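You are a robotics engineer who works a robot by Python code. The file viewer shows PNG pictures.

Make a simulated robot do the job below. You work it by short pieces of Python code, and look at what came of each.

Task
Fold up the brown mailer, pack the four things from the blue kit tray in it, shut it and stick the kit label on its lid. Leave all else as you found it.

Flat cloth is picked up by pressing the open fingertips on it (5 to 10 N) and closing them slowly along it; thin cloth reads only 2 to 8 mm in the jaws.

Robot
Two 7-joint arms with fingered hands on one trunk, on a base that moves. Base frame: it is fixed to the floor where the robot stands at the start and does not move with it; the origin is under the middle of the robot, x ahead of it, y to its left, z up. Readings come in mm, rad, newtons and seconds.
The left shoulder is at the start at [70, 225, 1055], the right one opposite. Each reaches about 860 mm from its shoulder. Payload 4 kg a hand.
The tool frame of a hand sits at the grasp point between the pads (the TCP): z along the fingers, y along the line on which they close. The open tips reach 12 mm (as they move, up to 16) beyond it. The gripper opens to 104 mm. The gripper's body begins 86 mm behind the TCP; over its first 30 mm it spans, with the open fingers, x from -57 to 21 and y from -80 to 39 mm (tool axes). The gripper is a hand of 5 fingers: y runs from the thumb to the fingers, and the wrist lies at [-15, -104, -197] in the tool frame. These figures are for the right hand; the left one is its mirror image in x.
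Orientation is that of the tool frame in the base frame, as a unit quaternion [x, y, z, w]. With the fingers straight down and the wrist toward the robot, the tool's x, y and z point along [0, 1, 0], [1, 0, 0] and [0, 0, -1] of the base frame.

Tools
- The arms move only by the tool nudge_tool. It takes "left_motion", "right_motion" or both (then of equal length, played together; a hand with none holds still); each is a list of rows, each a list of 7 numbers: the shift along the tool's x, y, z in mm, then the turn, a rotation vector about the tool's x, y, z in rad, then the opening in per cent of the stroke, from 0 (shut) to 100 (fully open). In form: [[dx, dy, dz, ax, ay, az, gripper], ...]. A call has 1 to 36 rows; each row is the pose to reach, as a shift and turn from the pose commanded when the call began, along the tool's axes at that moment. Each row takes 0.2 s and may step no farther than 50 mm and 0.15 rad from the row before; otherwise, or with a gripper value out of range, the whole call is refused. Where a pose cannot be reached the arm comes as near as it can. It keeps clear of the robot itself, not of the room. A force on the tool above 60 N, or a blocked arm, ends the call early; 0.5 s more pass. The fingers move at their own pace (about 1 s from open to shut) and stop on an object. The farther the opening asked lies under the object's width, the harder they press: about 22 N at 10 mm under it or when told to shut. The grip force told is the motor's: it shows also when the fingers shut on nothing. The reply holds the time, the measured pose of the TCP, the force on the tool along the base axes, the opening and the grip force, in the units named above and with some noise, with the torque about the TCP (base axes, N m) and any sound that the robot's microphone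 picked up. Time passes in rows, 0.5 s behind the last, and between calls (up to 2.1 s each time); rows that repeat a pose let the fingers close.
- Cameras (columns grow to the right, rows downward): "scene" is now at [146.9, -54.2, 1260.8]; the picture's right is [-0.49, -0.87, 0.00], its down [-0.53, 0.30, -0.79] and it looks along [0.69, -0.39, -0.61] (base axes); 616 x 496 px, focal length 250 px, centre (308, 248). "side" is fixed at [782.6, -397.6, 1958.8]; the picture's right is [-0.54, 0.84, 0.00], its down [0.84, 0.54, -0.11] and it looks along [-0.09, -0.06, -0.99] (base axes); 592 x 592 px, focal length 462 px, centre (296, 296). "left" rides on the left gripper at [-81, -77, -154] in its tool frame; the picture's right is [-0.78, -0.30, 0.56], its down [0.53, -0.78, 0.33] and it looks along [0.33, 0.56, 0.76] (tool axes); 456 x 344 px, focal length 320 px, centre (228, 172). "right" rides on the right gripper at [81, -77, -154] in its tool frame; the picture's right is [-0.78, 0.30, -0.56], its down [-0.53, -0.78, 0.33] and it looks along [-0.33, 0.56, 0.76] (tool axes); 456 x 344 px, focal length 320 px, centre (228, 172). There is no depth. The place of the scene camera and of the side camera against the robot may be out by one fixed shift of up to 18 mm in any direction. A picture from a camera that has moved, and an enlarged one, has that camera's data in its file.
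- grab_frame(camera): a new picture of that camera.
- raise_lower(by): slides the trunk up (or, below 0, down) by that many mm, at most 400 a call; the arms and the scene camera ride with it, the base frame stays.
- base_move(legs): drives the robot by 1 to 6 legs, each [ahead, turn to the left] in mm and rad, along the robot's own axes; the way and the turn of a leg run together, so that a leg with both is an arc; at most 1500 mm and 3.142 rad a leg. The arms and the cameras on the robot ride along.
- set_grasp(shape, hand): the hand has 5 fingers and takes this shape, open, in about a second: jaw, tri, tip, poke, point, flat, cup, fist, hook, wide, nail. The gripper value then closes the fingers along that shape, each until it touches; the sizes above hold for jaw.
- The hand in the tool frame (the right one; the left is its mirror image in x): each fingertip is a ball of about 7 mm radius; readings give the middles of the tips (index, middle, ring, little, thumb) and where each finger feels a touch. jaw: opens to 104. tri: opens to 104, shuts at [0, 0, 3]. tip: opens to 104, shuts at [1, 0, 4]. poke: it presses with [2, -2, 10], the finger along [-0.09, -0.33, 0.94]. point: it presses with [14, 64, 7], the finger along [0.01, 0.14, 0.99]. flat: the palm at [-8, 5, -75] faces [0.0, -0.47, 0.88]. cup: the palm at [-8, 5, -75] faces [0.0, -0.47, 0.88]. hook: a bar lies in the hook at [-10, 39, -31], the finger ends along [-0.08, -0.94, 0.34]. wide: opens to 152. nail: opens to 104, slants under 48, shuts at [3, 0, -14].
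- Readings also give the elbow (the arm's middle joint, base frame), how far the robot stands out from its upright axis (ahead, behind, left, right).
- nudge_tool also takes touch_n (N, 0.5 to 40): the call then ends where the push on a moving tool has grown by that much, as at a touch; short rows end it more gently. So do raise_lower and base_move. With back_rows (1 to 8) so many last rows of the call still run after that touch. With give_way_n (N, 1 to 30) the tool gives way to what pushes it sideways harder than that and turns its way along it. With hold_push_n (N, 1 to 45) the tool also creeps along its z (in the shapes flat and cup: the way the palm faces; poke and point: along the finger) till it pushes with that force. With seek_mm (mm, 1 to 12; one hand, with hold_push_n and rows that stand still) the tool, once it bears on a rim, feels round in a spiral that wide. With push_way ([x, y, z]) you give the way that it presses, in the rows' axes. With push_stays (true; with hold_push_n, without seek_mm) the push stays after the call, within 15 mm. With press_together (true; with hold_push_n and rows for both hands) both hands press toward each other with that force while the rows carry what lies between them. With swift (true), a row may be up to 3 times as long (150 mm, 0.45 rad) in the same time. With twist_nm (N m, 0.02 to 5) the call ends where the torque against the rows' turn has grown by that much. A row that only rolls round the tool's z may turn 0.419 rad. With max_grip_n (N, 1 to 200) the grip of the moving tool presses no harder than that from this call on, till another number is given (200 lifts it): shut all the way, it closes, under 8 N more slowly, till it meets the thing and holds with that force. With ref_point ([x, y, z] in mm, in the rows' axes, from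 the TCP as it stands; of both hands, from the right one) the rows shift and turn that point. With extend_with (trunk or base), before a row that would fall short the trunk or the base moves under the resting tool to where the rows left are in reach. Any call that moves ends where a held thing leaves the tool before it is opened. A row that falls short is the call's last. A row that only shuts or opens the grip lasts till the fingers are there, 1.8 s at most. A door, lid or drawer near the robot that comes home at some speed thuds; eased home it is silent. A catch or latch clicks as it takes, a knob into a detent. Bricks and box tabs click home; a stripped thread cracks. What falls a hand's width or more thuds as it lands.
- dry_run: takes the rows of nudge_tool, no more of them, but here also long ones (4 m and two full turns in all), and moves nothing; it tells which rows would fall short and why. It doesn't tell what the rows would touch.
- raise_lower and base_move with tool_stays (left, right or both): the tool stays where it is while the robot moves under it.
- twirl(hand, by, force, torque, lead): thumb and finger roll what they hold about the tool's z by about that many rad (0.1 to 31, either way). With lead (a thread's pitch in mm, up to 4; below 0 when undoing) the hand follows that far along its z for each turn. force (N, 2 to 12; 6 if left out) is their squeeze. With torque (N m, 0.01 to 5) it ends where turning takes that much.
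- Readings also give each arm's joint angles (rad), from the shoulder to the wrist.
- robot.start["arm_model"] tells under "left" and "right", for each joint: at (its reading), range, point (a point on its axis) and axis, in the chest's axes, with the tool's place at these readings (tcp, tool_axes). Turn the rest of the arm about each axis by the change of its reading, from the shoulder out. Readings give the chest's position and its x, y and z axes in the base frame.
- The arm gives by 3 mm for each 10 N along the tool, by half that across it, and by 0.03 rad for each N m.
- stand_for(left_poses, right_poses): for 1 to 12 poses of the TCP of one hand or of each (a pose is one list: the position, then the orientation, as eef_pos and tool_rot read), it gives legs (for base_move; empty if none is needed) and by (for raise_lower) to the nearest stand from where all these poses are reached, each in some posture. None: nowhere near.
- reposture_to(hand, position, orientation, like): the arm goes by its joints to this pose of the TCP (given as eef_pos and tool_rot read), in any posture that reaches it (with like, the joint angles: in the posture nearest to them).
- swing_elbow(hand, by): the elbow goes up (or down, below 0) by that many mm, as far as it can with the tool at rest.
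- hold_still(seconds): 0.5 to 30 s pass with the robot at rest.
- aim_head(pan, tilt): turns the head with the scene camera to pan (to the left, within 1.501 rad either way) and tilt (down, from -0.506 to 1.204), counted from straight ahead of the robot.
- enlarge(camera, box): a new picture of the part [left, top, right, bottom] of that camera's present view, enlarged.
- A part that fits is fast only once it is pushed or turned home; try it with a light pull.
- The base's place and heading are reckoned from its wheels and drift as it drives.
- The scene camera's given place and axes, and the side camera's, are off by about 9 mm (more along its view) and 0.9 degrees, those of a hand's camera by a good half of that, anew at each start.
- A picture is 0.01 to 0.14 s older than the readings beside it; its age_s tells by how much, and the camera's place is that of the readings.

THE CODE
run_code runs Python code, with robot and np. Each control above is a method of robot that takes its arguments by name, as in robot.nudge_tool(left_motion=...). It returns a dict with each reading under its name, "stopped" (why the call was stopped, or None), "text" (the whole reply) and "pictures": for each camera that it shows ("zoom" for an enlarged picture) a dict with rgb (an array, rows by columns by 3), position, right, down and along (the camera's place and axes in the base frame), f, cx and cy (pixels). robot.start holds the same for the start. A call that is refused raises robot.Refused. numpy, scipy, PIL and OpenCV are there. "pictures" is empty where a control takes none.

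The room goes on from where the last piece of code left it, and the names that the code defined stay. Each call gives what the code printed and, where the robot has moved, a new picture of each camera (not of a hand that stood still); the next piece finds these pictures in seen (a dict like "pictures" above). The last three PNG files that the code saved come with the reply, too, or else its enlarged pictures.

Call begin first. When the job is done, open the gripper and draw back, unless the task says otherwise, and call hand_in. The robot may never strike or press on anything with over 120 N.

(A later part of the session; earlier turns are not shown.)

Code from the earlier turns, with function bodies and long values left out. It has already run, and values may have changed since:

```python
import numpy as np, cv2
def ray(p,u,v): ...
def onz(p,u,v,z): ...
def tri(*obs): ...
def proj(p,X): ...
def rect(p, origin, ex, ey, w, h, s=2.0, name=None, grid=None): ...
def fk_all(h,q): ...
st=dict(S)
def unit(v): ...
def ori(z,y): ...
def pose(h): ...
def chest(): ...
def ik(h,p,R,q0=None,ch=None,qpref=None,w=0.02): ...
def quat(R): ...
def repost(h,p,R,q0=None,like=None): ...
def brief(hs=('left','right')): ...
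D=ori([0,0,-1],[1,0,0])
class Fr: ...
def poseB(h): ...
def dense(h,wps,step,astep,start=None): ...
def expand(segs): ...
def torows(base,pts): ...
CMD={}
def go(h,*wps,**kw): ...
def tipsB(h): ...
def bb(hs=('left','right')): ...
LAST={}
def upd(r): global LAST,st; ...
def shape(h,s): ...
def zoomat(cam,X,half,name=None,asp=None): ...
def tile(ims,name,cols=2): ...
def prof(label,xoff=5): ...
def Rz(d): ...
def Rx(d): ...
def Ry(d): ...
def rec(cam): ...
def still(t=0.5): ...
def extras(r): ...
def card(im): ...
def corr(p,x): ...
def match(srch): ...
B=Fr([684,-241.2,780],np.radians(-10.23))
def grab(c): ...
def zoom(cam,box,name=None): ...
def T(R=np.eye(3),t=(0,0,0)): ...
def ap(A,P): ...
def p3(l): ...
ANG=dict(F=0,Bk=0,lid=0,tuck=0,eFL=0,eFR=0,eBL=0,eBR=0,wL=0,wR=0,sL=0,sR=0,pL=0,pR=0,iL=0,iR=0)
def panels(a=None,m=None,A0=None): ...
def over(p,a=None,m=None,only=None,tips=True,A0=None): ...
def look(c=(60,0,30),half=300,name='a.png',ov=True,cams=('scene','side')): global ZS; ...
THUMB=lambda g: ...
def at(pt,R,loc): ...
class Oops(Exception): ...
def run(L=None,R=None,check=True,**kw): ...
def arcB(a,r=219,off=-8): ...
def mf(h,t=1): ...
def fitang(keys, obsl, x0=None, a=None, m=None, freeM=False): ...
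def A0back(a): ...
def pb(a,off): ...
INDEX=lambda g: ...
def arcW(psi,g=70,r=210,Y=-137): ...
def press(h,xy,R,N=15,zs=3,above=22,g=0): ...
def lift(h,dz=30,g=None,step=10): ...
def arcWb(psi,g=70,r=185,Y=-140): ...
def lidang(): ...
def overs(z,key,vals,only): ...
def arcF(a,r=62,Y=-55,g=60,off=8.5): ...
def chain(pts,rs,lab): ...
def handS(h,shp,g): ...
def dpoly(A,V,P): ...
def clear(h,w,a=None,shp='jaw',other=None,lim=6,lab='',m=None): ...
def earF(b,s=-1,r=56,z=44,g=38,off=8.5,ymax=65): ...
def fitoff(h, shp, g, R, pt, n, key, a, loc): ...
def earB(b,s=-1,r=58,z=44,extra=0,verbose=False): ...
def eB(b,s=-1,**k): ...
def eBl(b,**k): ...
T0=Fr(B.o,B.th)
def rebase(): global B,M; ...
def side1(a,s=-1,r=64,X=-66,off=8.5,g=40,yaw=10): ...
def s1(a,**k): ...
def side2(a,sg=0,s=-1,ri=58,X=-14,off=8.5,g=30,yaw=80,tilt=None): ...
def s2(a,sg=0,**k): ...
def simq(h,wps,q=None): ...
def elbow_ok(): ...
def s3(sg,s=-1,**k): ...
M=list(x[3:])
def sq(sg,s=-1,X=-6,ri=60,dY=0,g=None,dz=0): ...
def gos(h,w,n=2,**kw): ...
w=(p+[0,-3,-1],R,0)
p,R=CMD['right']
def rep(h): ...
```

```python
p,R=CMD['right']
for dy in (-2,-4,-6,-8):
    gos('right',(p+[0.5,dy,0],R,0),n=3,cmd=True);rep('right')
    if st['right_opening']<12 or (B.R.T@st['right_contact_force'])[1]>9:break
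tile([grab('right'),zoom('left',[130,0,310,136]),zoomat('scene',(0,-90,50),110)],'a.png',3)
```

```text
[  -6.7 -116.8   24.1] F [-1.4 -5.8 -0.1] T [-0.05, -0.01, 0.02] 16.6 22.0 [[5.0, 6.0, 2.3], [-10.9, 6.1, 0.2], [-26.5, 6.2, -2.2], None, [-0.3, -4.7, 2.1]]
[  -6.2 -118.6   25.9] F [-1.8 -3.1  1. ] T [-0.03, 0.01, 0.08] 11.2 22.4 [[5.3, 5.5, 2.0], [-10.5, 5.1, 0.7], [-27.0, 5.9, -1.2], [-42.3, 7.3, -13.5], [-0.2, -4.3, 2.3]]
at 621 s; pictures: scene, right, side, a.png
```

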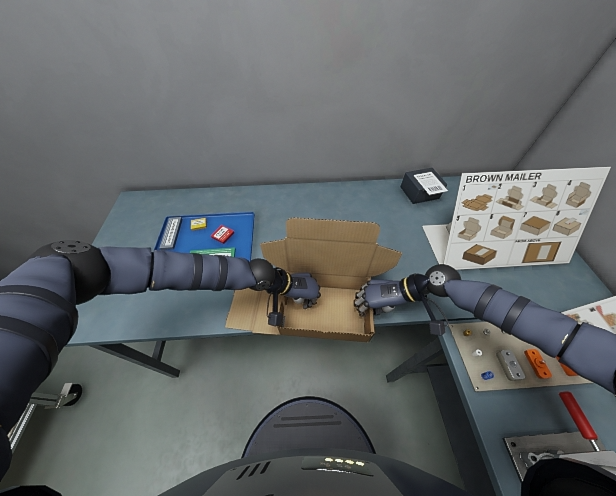

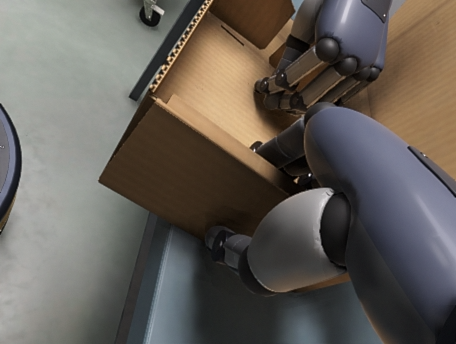

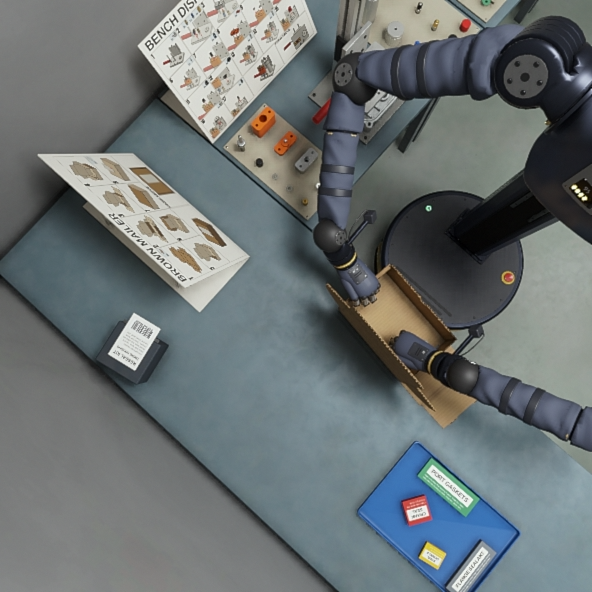

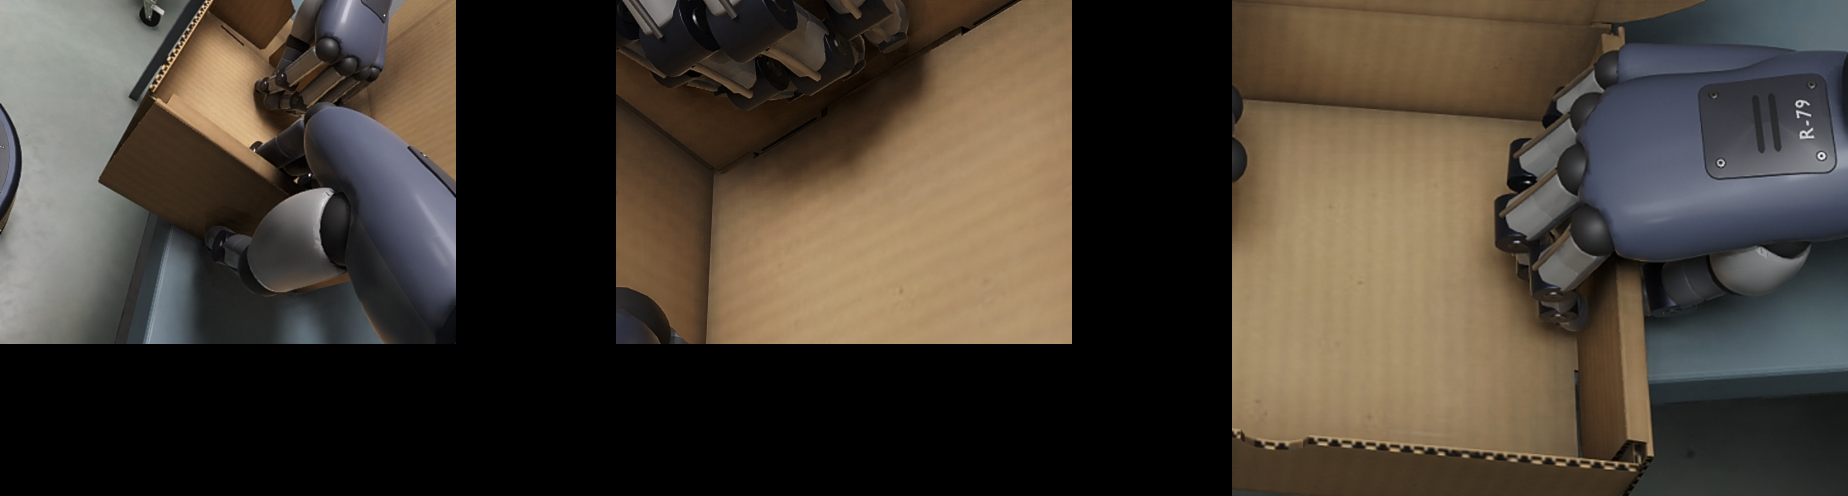

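```python
print(list(LAST.keys()))
p,R=CMD['right']
gos('right',(p+[0,-1,0],R,0),n=4,cmd=True);rep('right');print(LAST['text'][-300:])
p,R=poseB('right')
go('right',(p,Rz(90)@Ry(-3)@D,35),(p,Rz(90)@Ry(-3)@D,35),(p,Rz(90)@Ry(-3)@D,35));print(LAST['text'][-200:])
go('right',(p+[0,0,85],Rz(90)@Ry(-3)@D,35),step=15)
go('right',([-30,-215,150],Rz(55)@Ry(-10)@D,35))
tile([zoom('left',[130,0,310,136]),zoomat('scene',(0,-100,40),110),zoomat('side',(0,-100,50),110)],'a.png',3)
```

```text
['stopped', 'text', 'time_s', 'left_eef_pos', 'left_tool_rot', 'left_contact_force', 'left_mean force', 'left_still pressing with', 'left_torque', 'left_opening', 'left_gripper_force', 'left_shape', 'left_fingertips', 'left_touch', 'left_joint angles', 'left_elbow', 'right_eef_pos', 'right_tool_rot', 'right_contact_force', 'right_mean force', 'right_torque', 'right_opening', 'right_gripper_force', 'right_shape', 'right_fingertips', 'right_touch', 'right_joint angles', 'right_elbow', "right joints allow a turn about the tool's z of", 'trunk travel left (down, up)', 'robot x, y, heading', 'stands out', 'chest position', 'chest axes', 'head pan, tilt', 'pictures']
[  -6.2 -118.7   25.9] F [-2.6 -0.3  0.7] T [-0.07, -0.0, 0.08] 11.4 21.8 [[4.8, 5.4, 1.6], [-10.1, 4.7, 0.4], [-28.0, 4.5, -0.9], [-42.8, 6.7, -13.1], [0.3, -5.3, 2.0]]
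-4.189]
trunk travel left (down, up): [-797.0, 143.0]
robot x, y, heading: [208.1, -100.3, -0.18]
stands out: [508.0, 270.0, 411.0, 551.0]
chest position: [208.2, -101.7, 1302.0]
chest axes: [[0.9848, -0.1735, 0.0021], [0.1735, 0.9848, 0.0002], [-0.0021, 0.0002, 1.0]]
head pan, tilt: [-0.051, 0.948]
  >> heard: click, click
0.0, 411.0, 551.0]
chest position: [208.5, -101.7, 1302.0]
chest axes: [[0.9848, -0.1736, 0.0018], [0.1736, 0.9848, 0.0001], [-0.0018, 0.0002, 1.0]]
head pan, tilt: [-0.051, 0.948]
heard: click, click
at 626 s; pictures: scene, right, side, a.png
```

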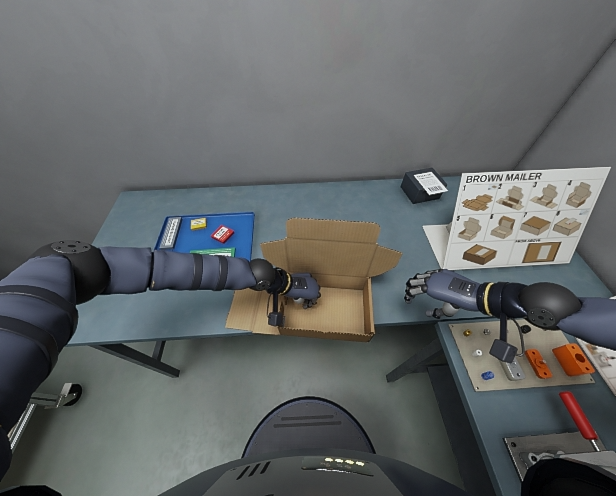

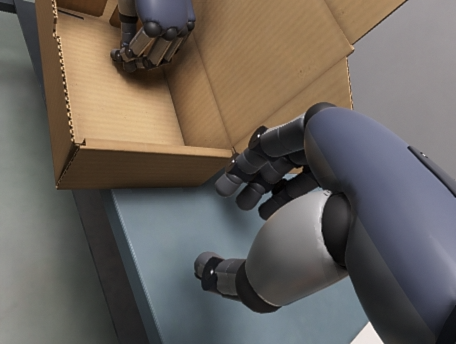

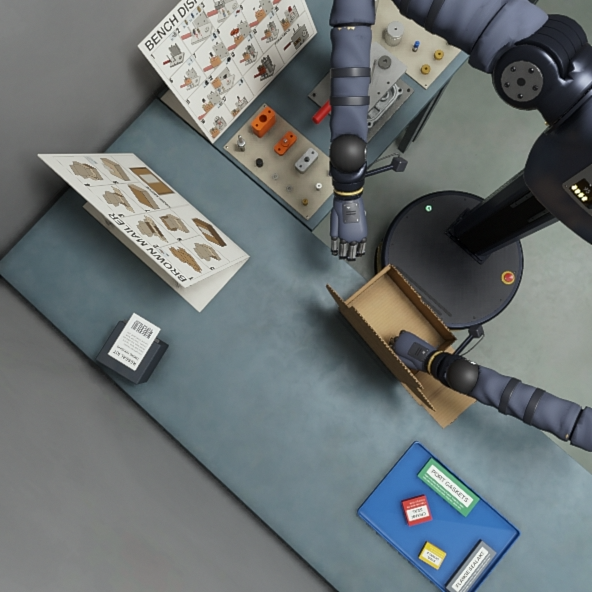

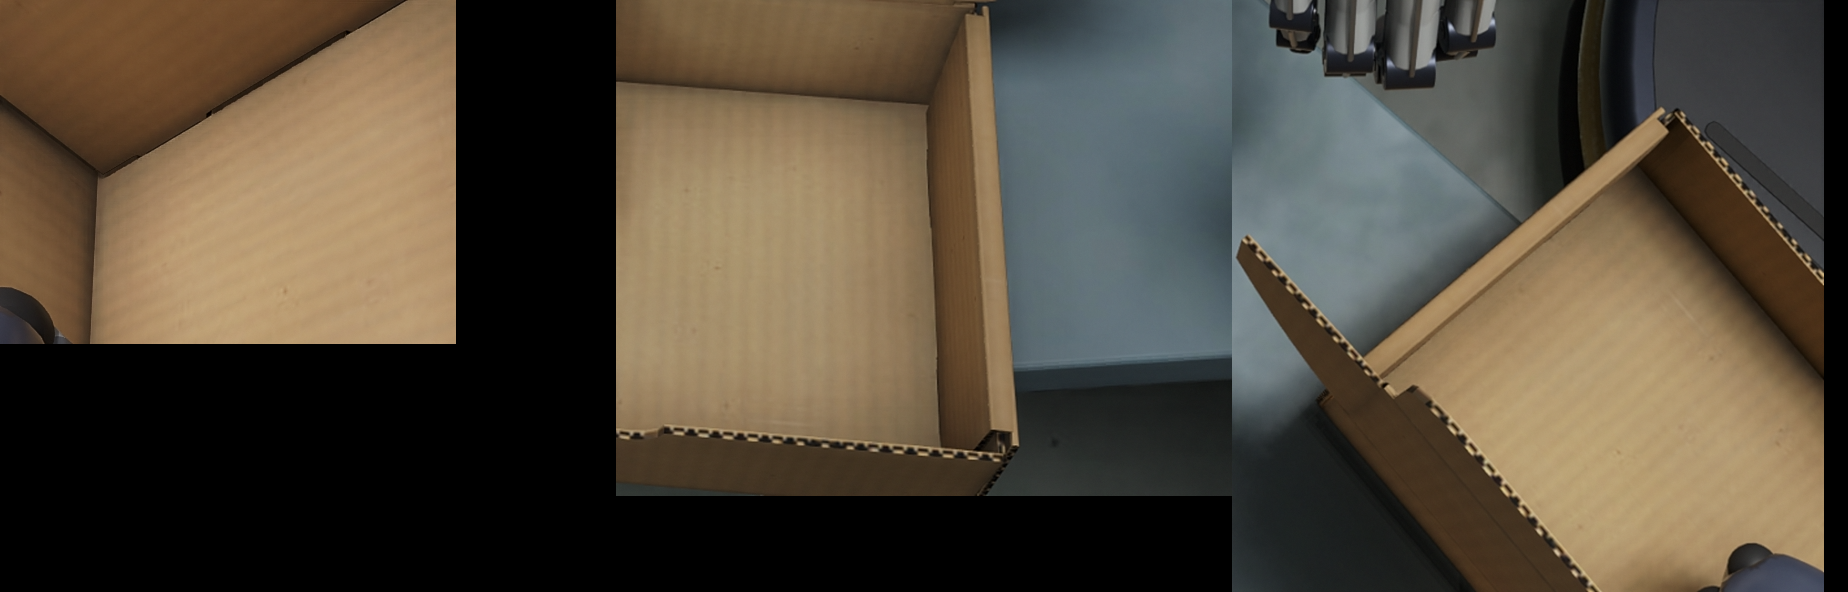

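```python
ANG.update(sR=90,pR=90,iR=90,eFR=90,eBR=90)
lift('left',110,g=8,step=20);go('left',([-70,210,170],Rz(-25)@D,40))
def boxmove(h,dst,g=0,dz=1.5,step=8):
    # dst: box pose (X,Y,yaw) in the table frame
    F2=Fr(T0.w([dst[0],dst[1],0]),T0.th+np.radians(dst[2]));p,R=CMD[h] if h in CMD else poseB(h)
    p2=B.l(F2.w(p));R2=B.R.T@F2.R@R
    go(h,(p+[0,0,dz],R,g),(p2+[0,0,dz],R2,g),(p2,R2,g),step=step,astep=0.03,cmd=True)
    global M
    M=[*B.l(F2.o)[:2],np.degrees(F2.th-B.th)]
w=(np.array([-6,-117.8,42.]),Rz(90)@D,35)
go('right',(w[0]+[0,0,85],w[1],35));go('right',w,step=15)
gos('right',(w[0],w[1],0),n=5);rep('right')
boxmove('right',(-64,10,6));rep('right');rebase()
p,R=poseB('right');go('right',(p,R,35),(p,R,35),(p,R,35),(p+[0,0,80],R,35),step=20)
go('right',([-30,-200,150],Rz(50)@D,35))
look(c=(0,30,40),half=270)
```

```text
[  -5.3 -117.2   42.6] F [-0.7  0.7  0.1] T [0.0, 0.03, 0.01] 7.3 0.0 [None, [-10.9, 2.2, 3.6], None, None, [0.6, -7.1, 2.9]]
[ 18.9 -96.3  42.7] F [-0.6 -0.2 -0.5] T [-0.01, 0.01, 0.0] 0.8 22.2 [[8.7, 3.9, 4.2], [-10.5, 0.8, 4.0], [-27.9, -0.5, -0.6], [-40.7, -2.4, -13.1], [2.0, -7.3, 3.3]]
box in table frame [-64.  10.   0.] 6.0
at 645 s; pictures: scene, right, left, side, a.png
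```

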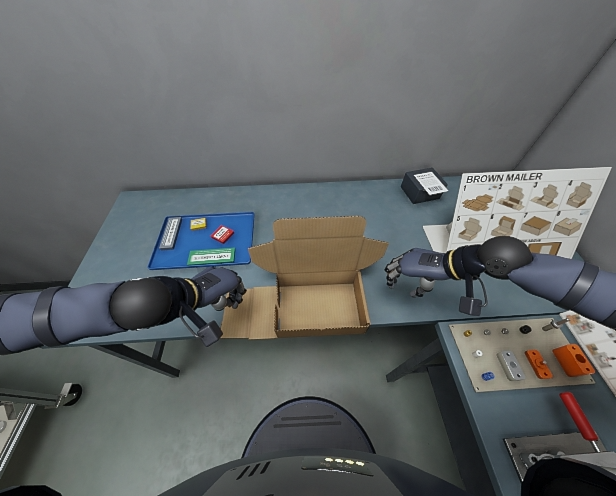

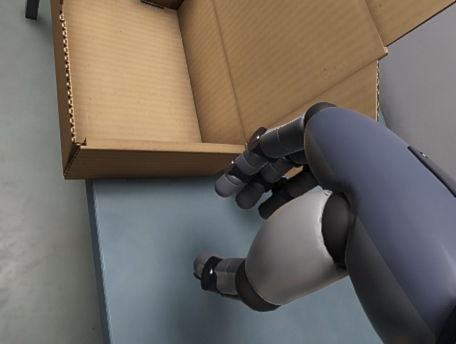

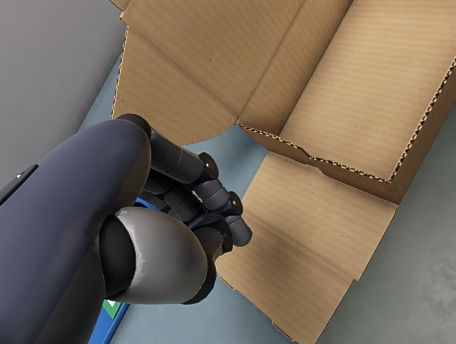

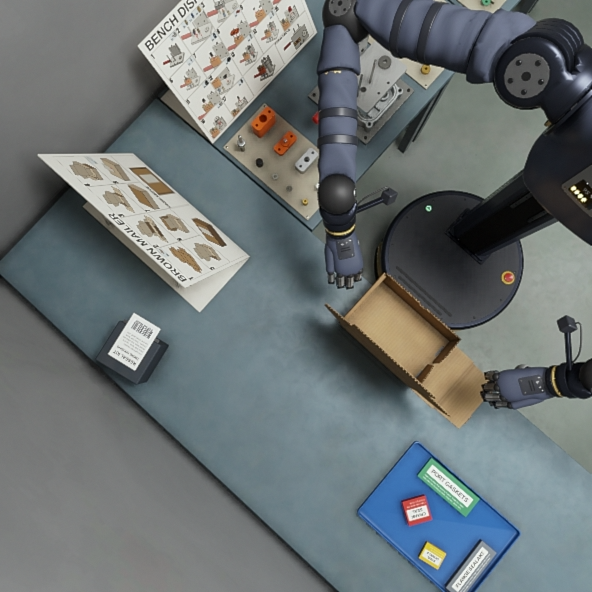

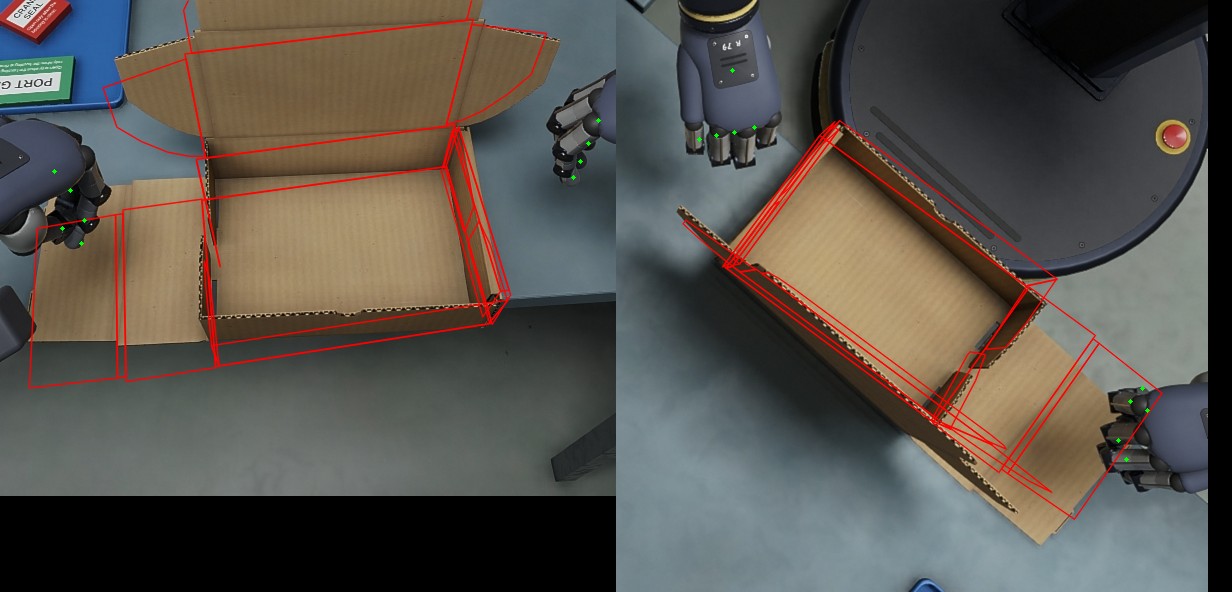

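```python
a,b=ZS['scene'],ZS['side']
x=fitang(['F','Bk'],[(a,'F',1,201,316),(a,'F',2,500,305),(a,'Bk',2,206,138),(a,'wL',5,115,58),(a,'wR',5,559,40),(a,'sL',1,118,344),(b,'F',2,226,122),(b,'F',1,427,301),(b,'iL',2,425,545),(b,'wR',5,62,208)],freeM=True)
M=list(x[2:]);ANG.update(F=x[0],Bk=x[1]);tile([over(z) for z in ZS.values()],'a.png');rebase()
print(T0.l(B.w([-74,221,0])),T0.l(B.w([-79,190,0])))
print('table edge',T0.l(onz(a,560,296,780)),T0.l(onz(grab('scene'),100,341,780)),T0.l(onz(grab('scene'),200,335,780)))
```

```text
{'F': 85.5, 'Bk': 88.2} [12.  -2.5 -5.4] res [ 1.9  2.   1.  -3.7  0.3 -1.9  2.6 -0.6  1.6 -2.1  2.7  1.1  3.2  2.6  4.5  1.8  0.7  0.7  2.6 -1. ]
box in table frame [-51.8   8.8   0. ] 0.6
[-128.  229.    0.] [-132.7  197.9    0. ]
table edge [-107.1 -184.9    0. ] [-118.5  610.7    0. ] [-114.6  342.9    0. ]
at 647 s; pictures: a.png
```

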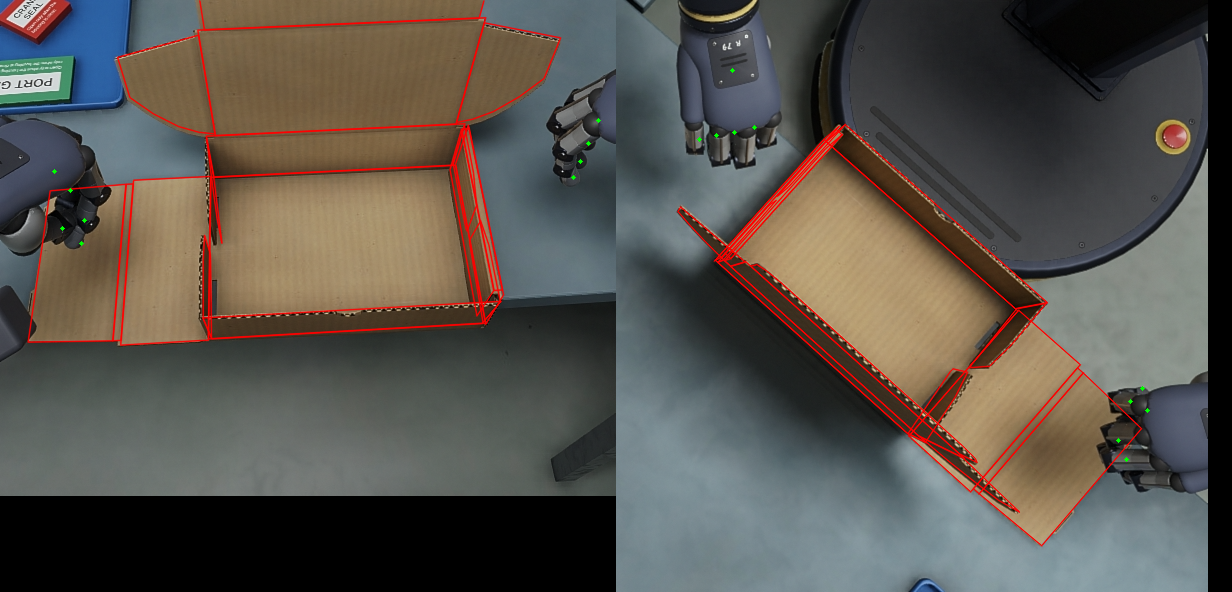

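```python
print(st['left_opening'],st['left_fingertips'])
go('left',*[(None,None,100)]*5);print(st['left_opening'],st['left_fingertips'])
shape('left','jaw');print(st['left_opening'],st['left_fingertips'])
```

```text
14.7 [[-6.1, -1.6, -3.8], [11.0, 0.1, -6.3], [28.2, 27.6, -0.5], [41.7, 30.1, -12.5], [0.1, 11.9, -8.2]]
97.8 [[-5.9, 58.0, 2.9], [10.9, 59.7, 3.7], [27.9, 59.2, 0.7], [43.3, 58.1, -18.8], [0.0, -58.7, 1.4]]
97.8 [[-5.9, 58.0, 2.9], [10.9, 59.7, 3.7], [27.9, 59.2, 0.7], [43.3, 58.1, -18.8], [0.0, -58.7, 1.4]]
at 656 s; pictures: scene, left, side
```

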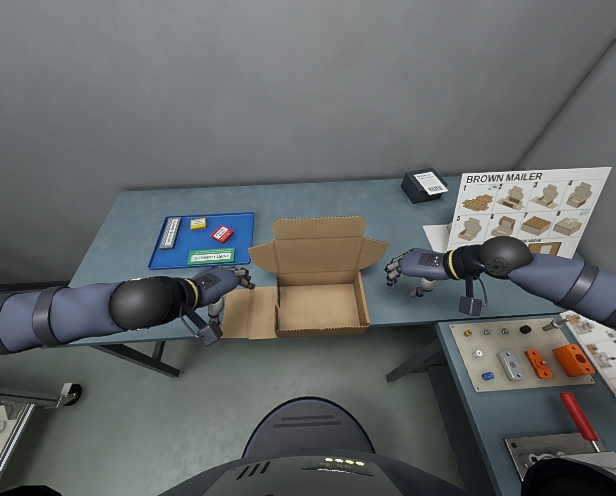

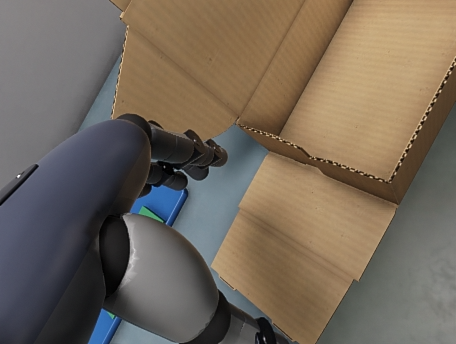

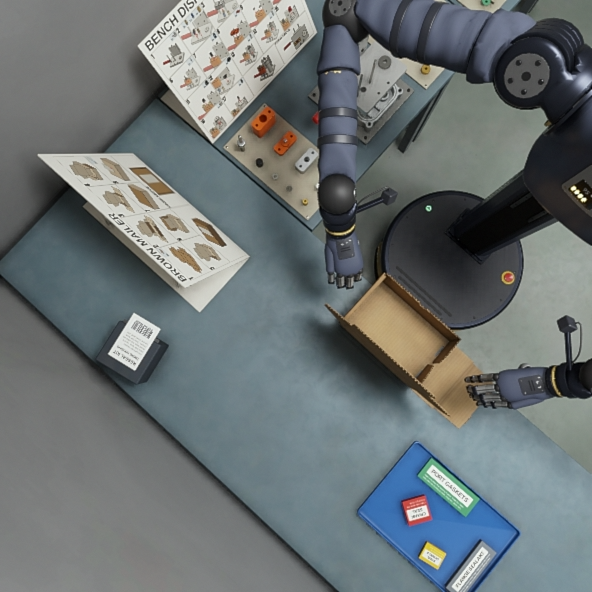

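```python
w=(np.array([-80.5,25,36.]),D,35)
go('left',([-80,25,140],D,35));go('left',w,step=15)
gos('left',(w[0],D,0),n=5,max_grip_n=8);rep('left')
gos('left',(w[0]+[-13,0,1],D,0),n=2,step=4);rep('left')
go('left',(None,None,35),(None,None,35),(None,None,35),max_grip_n=200);lift('left',90,step=20)
go('left',([-70,190,170],Rz(-15)@D,40))
M=[-13,0,3]
look(c=(0,30,40),half=270)
```

```text
[-78.4  23.6  36.8] F [0.6 0.3 0.8] T [0.02, 0.02, -0.03] 3.2 0.0 [None, [10.5, -1.2, 5.2], [28.4, -1.4, 0.9], None, [0.7, -4.4, 3.2]]
[-95.3  25.6  35.5] F [ 0.8 -0.3 -0.5] T [0.01, -0.03, -0.05] 0.4 8.0 [[-5.6, 1.3, 3.9], [11.1, -1.5, 4.6], [26.9, -3.0, 1.4], None, [0.1, -2.5, 2.1]]
at 670 s; pictures: scene, left, side, a.png
```

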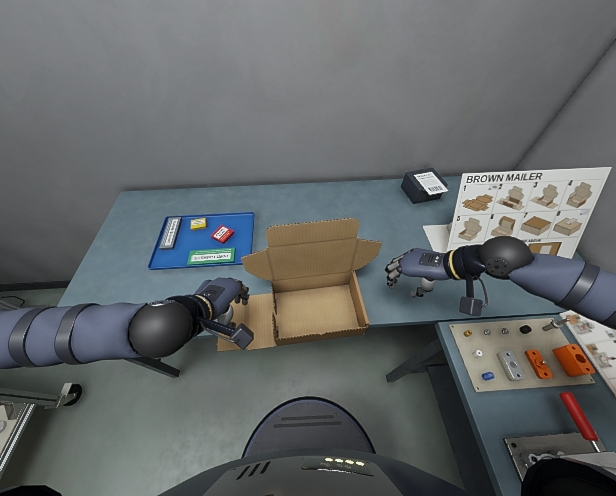

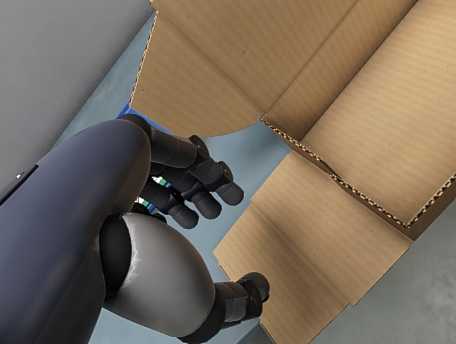

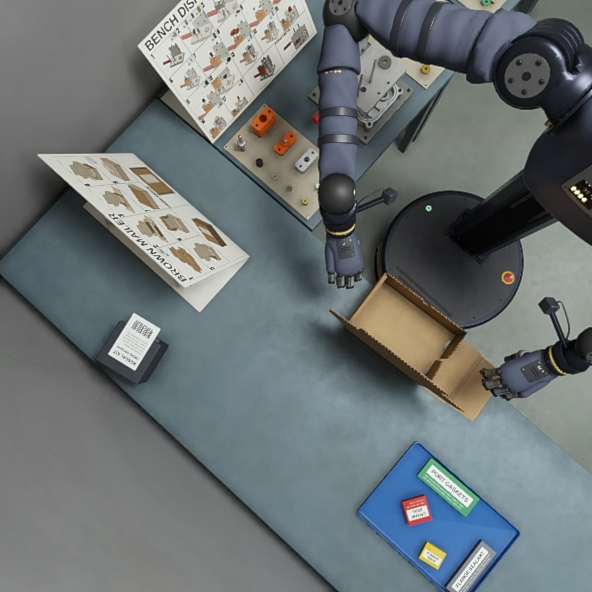

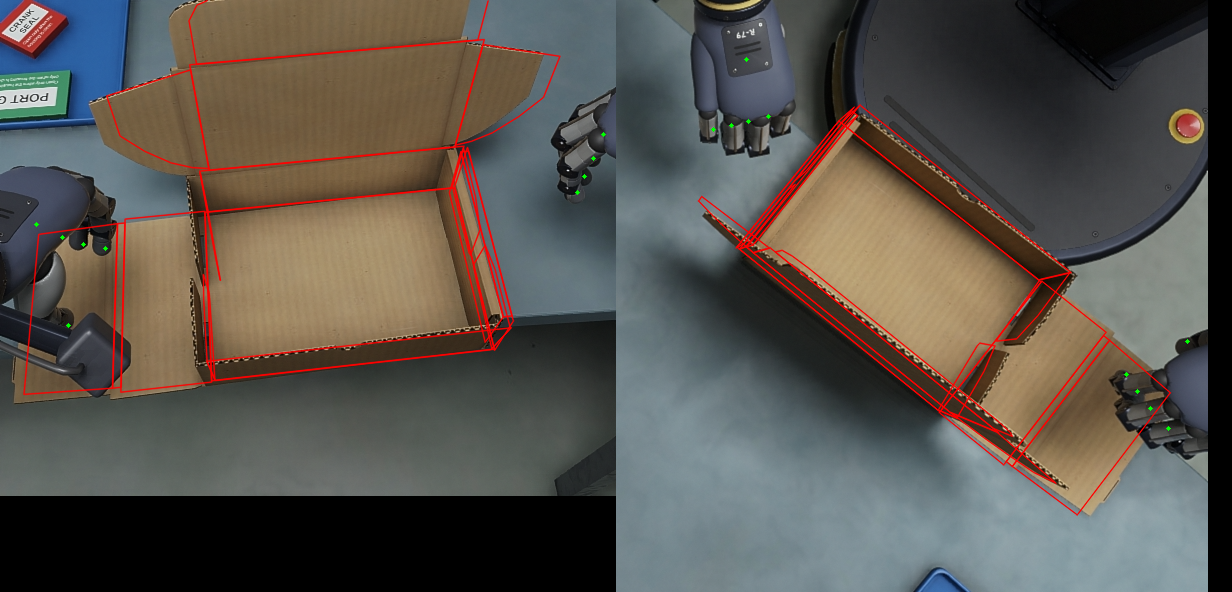

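```python
a,b=ZS['scene'],ZS['side']
x=fitang(['F','Bk'],[(a,'F',1,195,365),(a,'F',2,499,324),(a,'Bk',2,188,177),(a,'wL',5,89,102),(a,'wR',5,544,54),(a,'sL',1,109,399),(a,'iL',1,13,404),(b,'F',2,246,112),(b,'F',1,459,274),(b,'iL',2,474,516),(b,'wR',5,89,214)],freeM=True)
M=list(x[2:]);ANG.update(F=x[0],Bk=x[1]);tile([over(z) for z in ZS.values()],'b.png');rebase()
print(T0.l(B.w([-74,221,0])))
RR=Rz(72)@D
go('right',([0,-70,150],RR,2),([8,-55,100],RR,2))
press('right',(8,-55),RR,N=20,g=2)
def s1(a,**k): return side1(a,**{**dict(r=100,X=-61,s=1),**k})
Rq=Rz(-10)@Ry(-25)@D
pre=[(at([-105,221,100],Rq,THUMB(40)),Rq,40),s1(0,X=-105,off=-15),s1(0,X=-100,off=22),s1(0,off=22)]
go('left',*pre,*[s1(a) for a in (0,20,40,56)],dry=True)
look(c=(0,30,40),half=270)
```

```text
{'F': 86.3, 'Bk': 87.8} [-13.4   9.4   4.5] res [ 2.4 -0.1  1.6 -0.6 -1.3 -2.1  2.  -1.2 -0.8 -2.5  2.9  0.5  1.   0.3  1.6  1.9  3.9  2.   1.6  0.6  3.4 -2.3]
box in table frame [-65.3  18.    0. ] 5.1
[-158.5  231.6    0. ]
  >> stopped in row 5 (right hand): the force on the tool changed by as much as was asked; the commanded pose now lies on the row's line, as far along as the tool got
right pB [  9.6 -56.4  13.7] FB [-3.2 -6.3 20. ] open 4.2 g 5.2 q [0.57, 0.66, -1.15, 1.59, -1.93, 0.79, 2.45] elb [359.9, -547.5, 1077.2]
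    right_touch [None, None, None, None, [4.2, -9.4, 11.2]]
  dry: every row is in reach
at 676 s; pictures: scene, right, side, b.png, a.png
```

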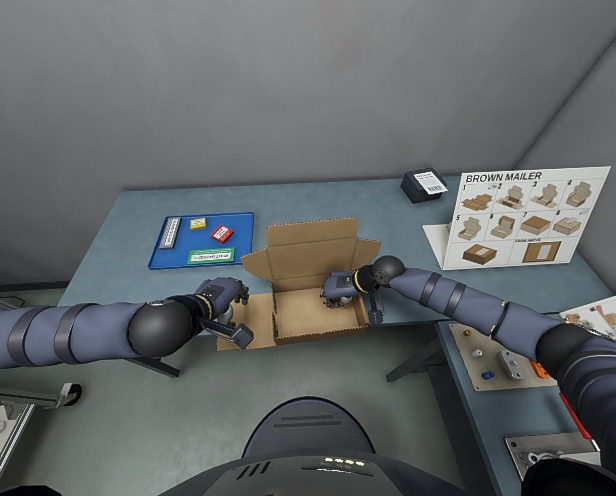

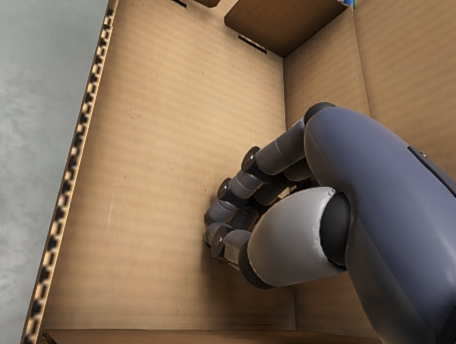

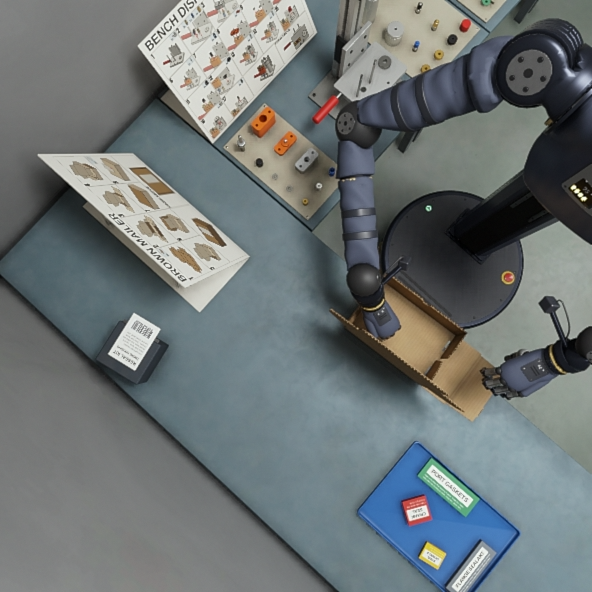

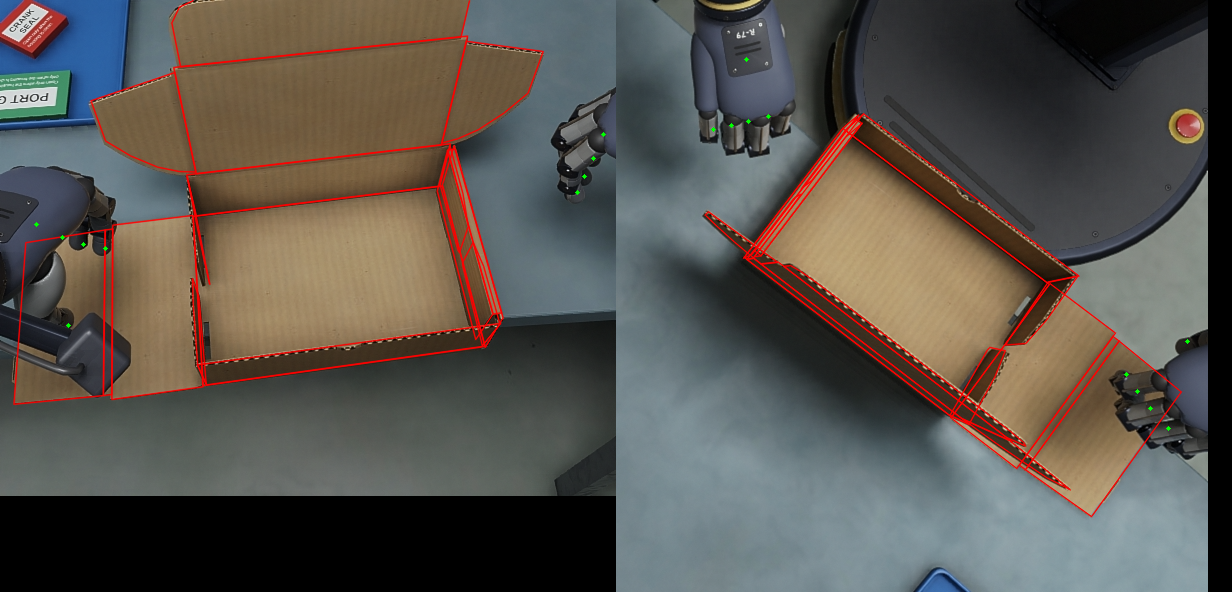

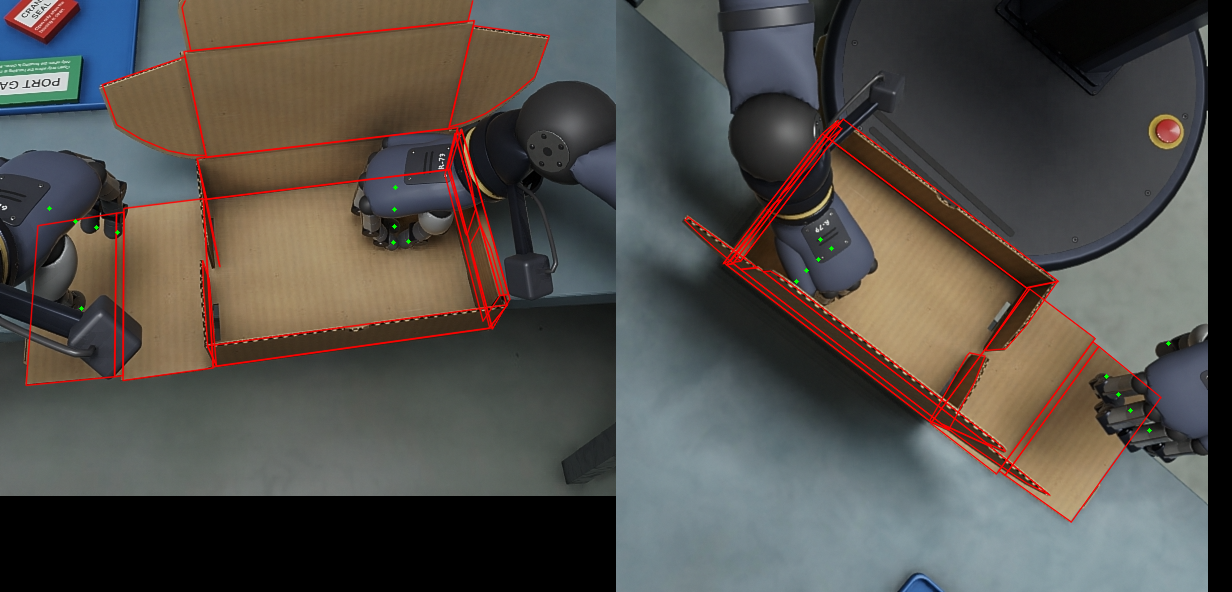

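```python
go('left',*pre,step=25);bb('left')
go('left',*[s1(a) for a in range(0,57,8)],step=10);print(mf('left'),LAST.get('left_touch'))
go('left',*[s1(a) for a in (48,40,32,24)],s1(22,X=-100),step=10)
Rq=Rz(-10)@Ry(-30)@D
go('left',(at([-108,215,110],Rq,THUMB(40)),Rq,40),step=20)
ANG['sL']=33
def s2(a,sg=0,**k): return side2(a,sg,**{**dict(g=float(np.interp(a+sg,[90,110],[30,20])),ri=56,s=1,yaw=84),**k})
Rq=Rz(-45)@Ry(-25)@D
pre=[(at([-85,270,125],Rq,THUMB(30)),Rq,30),s2(33,ri=108,off=-25,tilt=-30),s2(33,ri=100,off=20),s2(33,off=20)]
path=[s2(a,sg) for a,sg in ((33,0),(45,2),(60,5),(75,8),(90,10),(90,25),(90,45),(90,65),(90,90),(90,120),(90,150))]
go('left',*pre,*path,dry=True)
look(c=(0,100,40),half=220)
```

```text
left pB [-45.6 218.8   4.5] FB [ 0.1 -0.5 -0.3] open 39.9 g 0.1 q [0.34, 0.68, -1.86, 1.5, -1.39, -1.58, 2.36] elb [430.9, 281.2, 1045.3]
[-0.3  1.2 -0.1] [None, None, None, None, [-0.3, -29.3, -16.0]]
  dry: every row is in reach
at 689 s; pictures: scene, left, side, a.png
```

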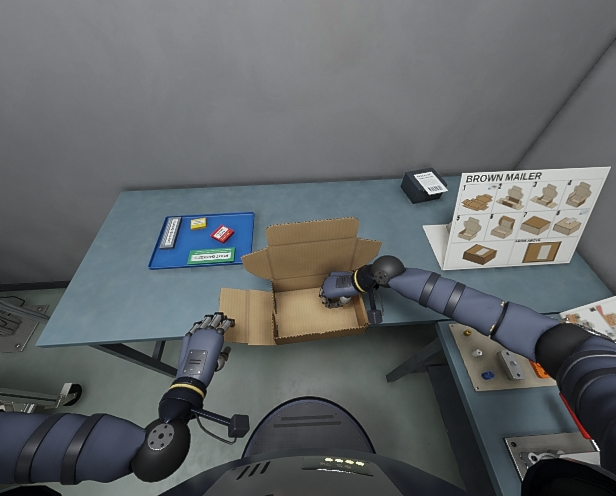

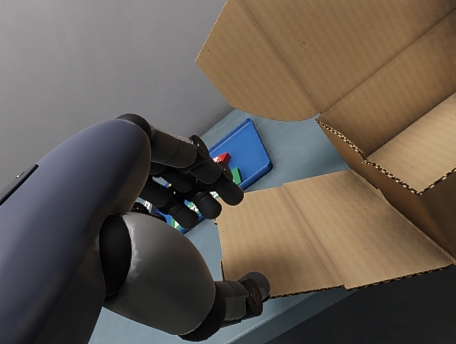

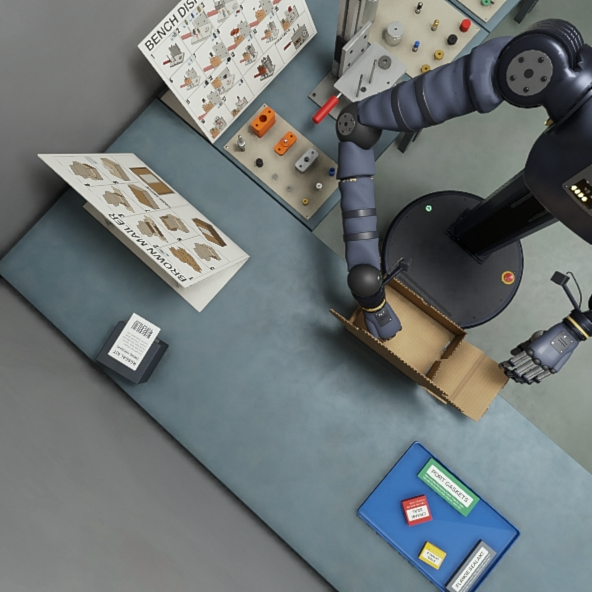

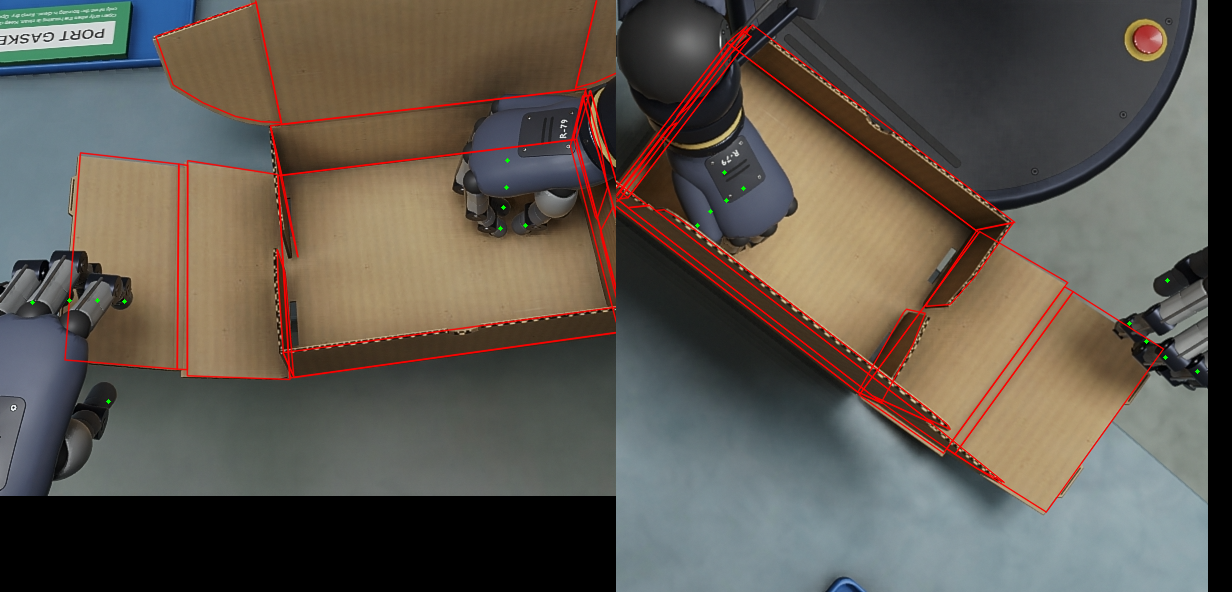

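```python
for sg in (90,110,120,140): clear('left',s2(90,sg,g=14),dict(sL=90,pL=sg/2,iL=sg/2),lim=4,lab=sg,other=('jaw',2))
go('left',*pre,step=22)
def gop(h,*w,**kw):
    w=list(w)
    for k in range(8):
        try: return go(h,*w,**kw)
        except Oops as e:
            if 'held thing left' not in str(e): raise
            p=poseB(h)[0];i=int(np.argmin([np.linalg.norm(x[0]-p) for x in w]));w=w[min(i+1,len(w)-1):]
gop('left',*[s2(a,sg) for a,sg in ((33,0),(42,2),(51,4),(60,5),(70,7),(80,9),(90,10))],step=12);print(mf('left'),LAST.get('left_touch'))
gop('left',*[s2(90,sg) for sg in (20,30,40,50,60,68,76,84)],step=10);print(mf('left'),LAST.get('left_touch'))
ANG.update(sL=90,pL=45,iL=39)
look(c=(0,100,70),half=160)
tile([over(z) for z in ZS.values()]+[over(grab('left'))],'a.png',3)
```

```text
90 thumb-iL -0; middle-OTHER index 23
110 thumb-iL -0; middle-OTHER index 12
120 thumb-iL -0; middle-OTHER index 14
140 thumb-iL -0; middle-OTHER index 22
[-0.   0.8  0.2] [None, None, None, None, [-1.0, -14.3, 4.0]]
[-0.4  0.5  1.7] [None, None, None, None, [-4.3, -19.8, 12.1]]
at 703 s; pictures: scene, left, side, a.png
```

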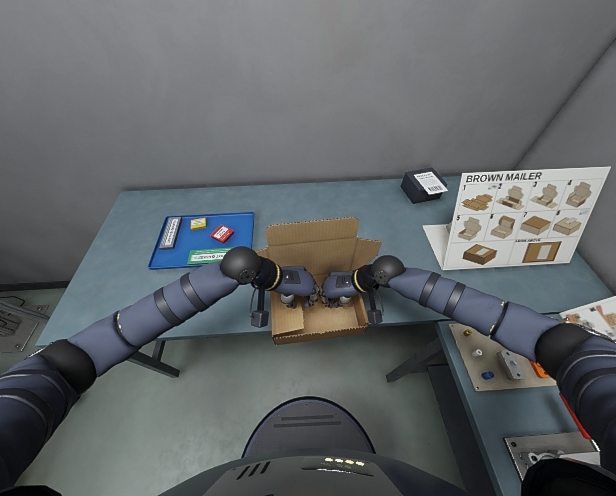

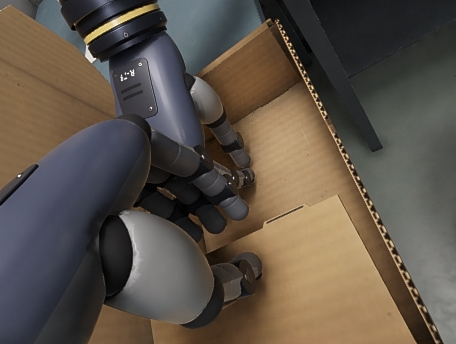

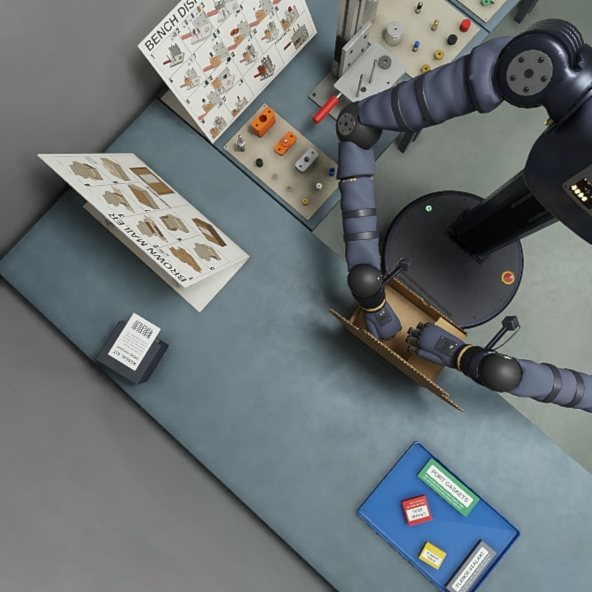

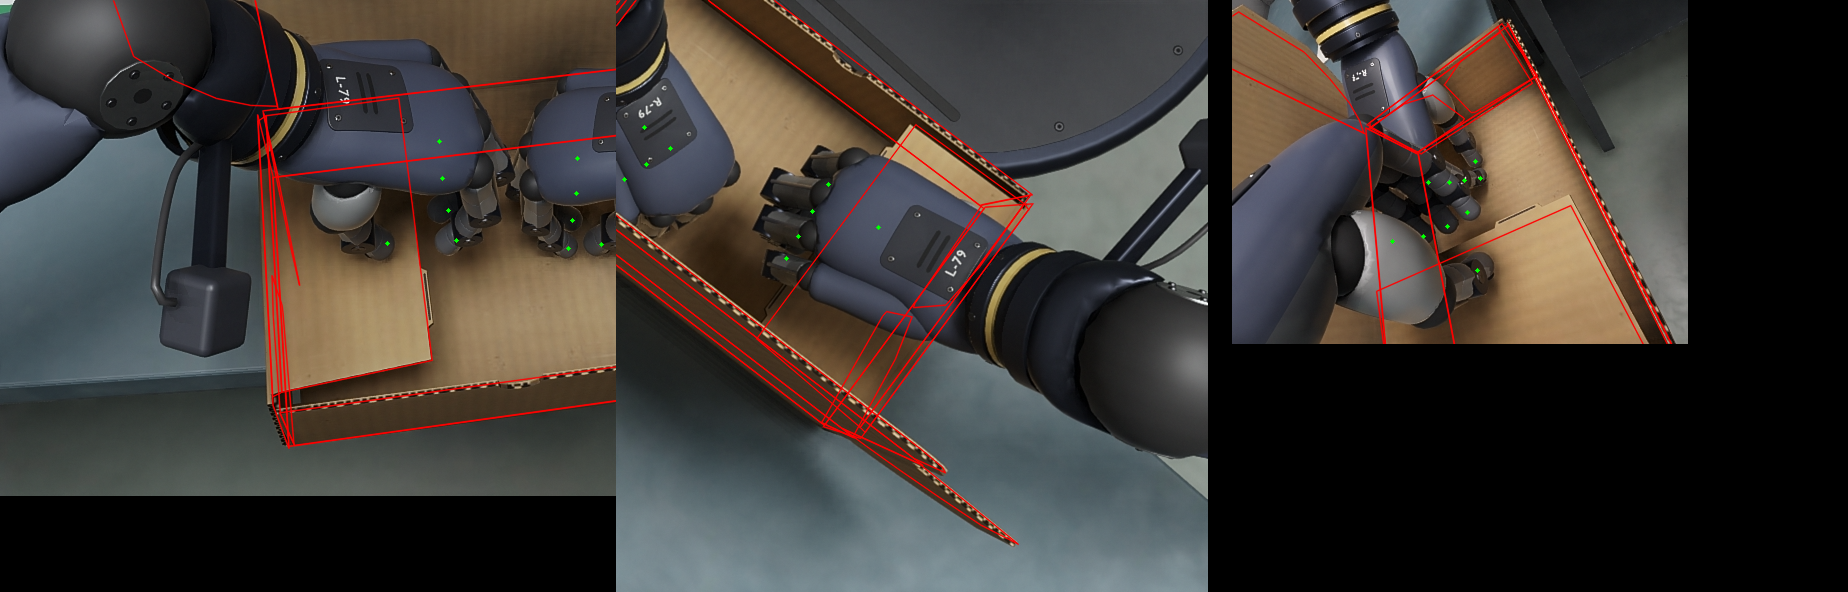

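```python
gop('left',*[s2(90,sg,g=13) for sg in (92,100,110,120,130,140)],step=8);print(mf('left'),LAST.get('left_touch'))
gop('left',*[s3(sg,s=1,yaw=84) for sg in (147,154,160,163)],step=5);print(mf('left'),LAST.get('left_touch'),tipsB('left')[4])
gop('left',*[s3(sg,s=1,yaw=84) for sg in (155,145,135)],*[s2(90,sg,g=10) for sg in (125,115,105,95,85)],step=8)
p,R=poseB('left');go('left',(p+[0,20,50],R,10),step=20)
w0=sq(118,s=1,g=72,dY=8,dz=8)
go('left',(w0[0]+[0,0,60],w0[1],72))
ANG.update(sL=84.6,pL=75,iL=45)
look(c=(0,100,60),half=160)
tile([over(z) for z in ZS.values()]+[over(grab('left'))],'a.png',3)
```

```text
[ 0.  -1.   1.2] [None, None, None, None, [-3.2, -16.6, 11.7]]
[ 0.3 -6.3 -0.3] [None, None, None, None, [-2.6, -17.7, 5.9]] [-12.7  88.7  29. ]
at 715 s; pictures: scene, left, side, a.png
```

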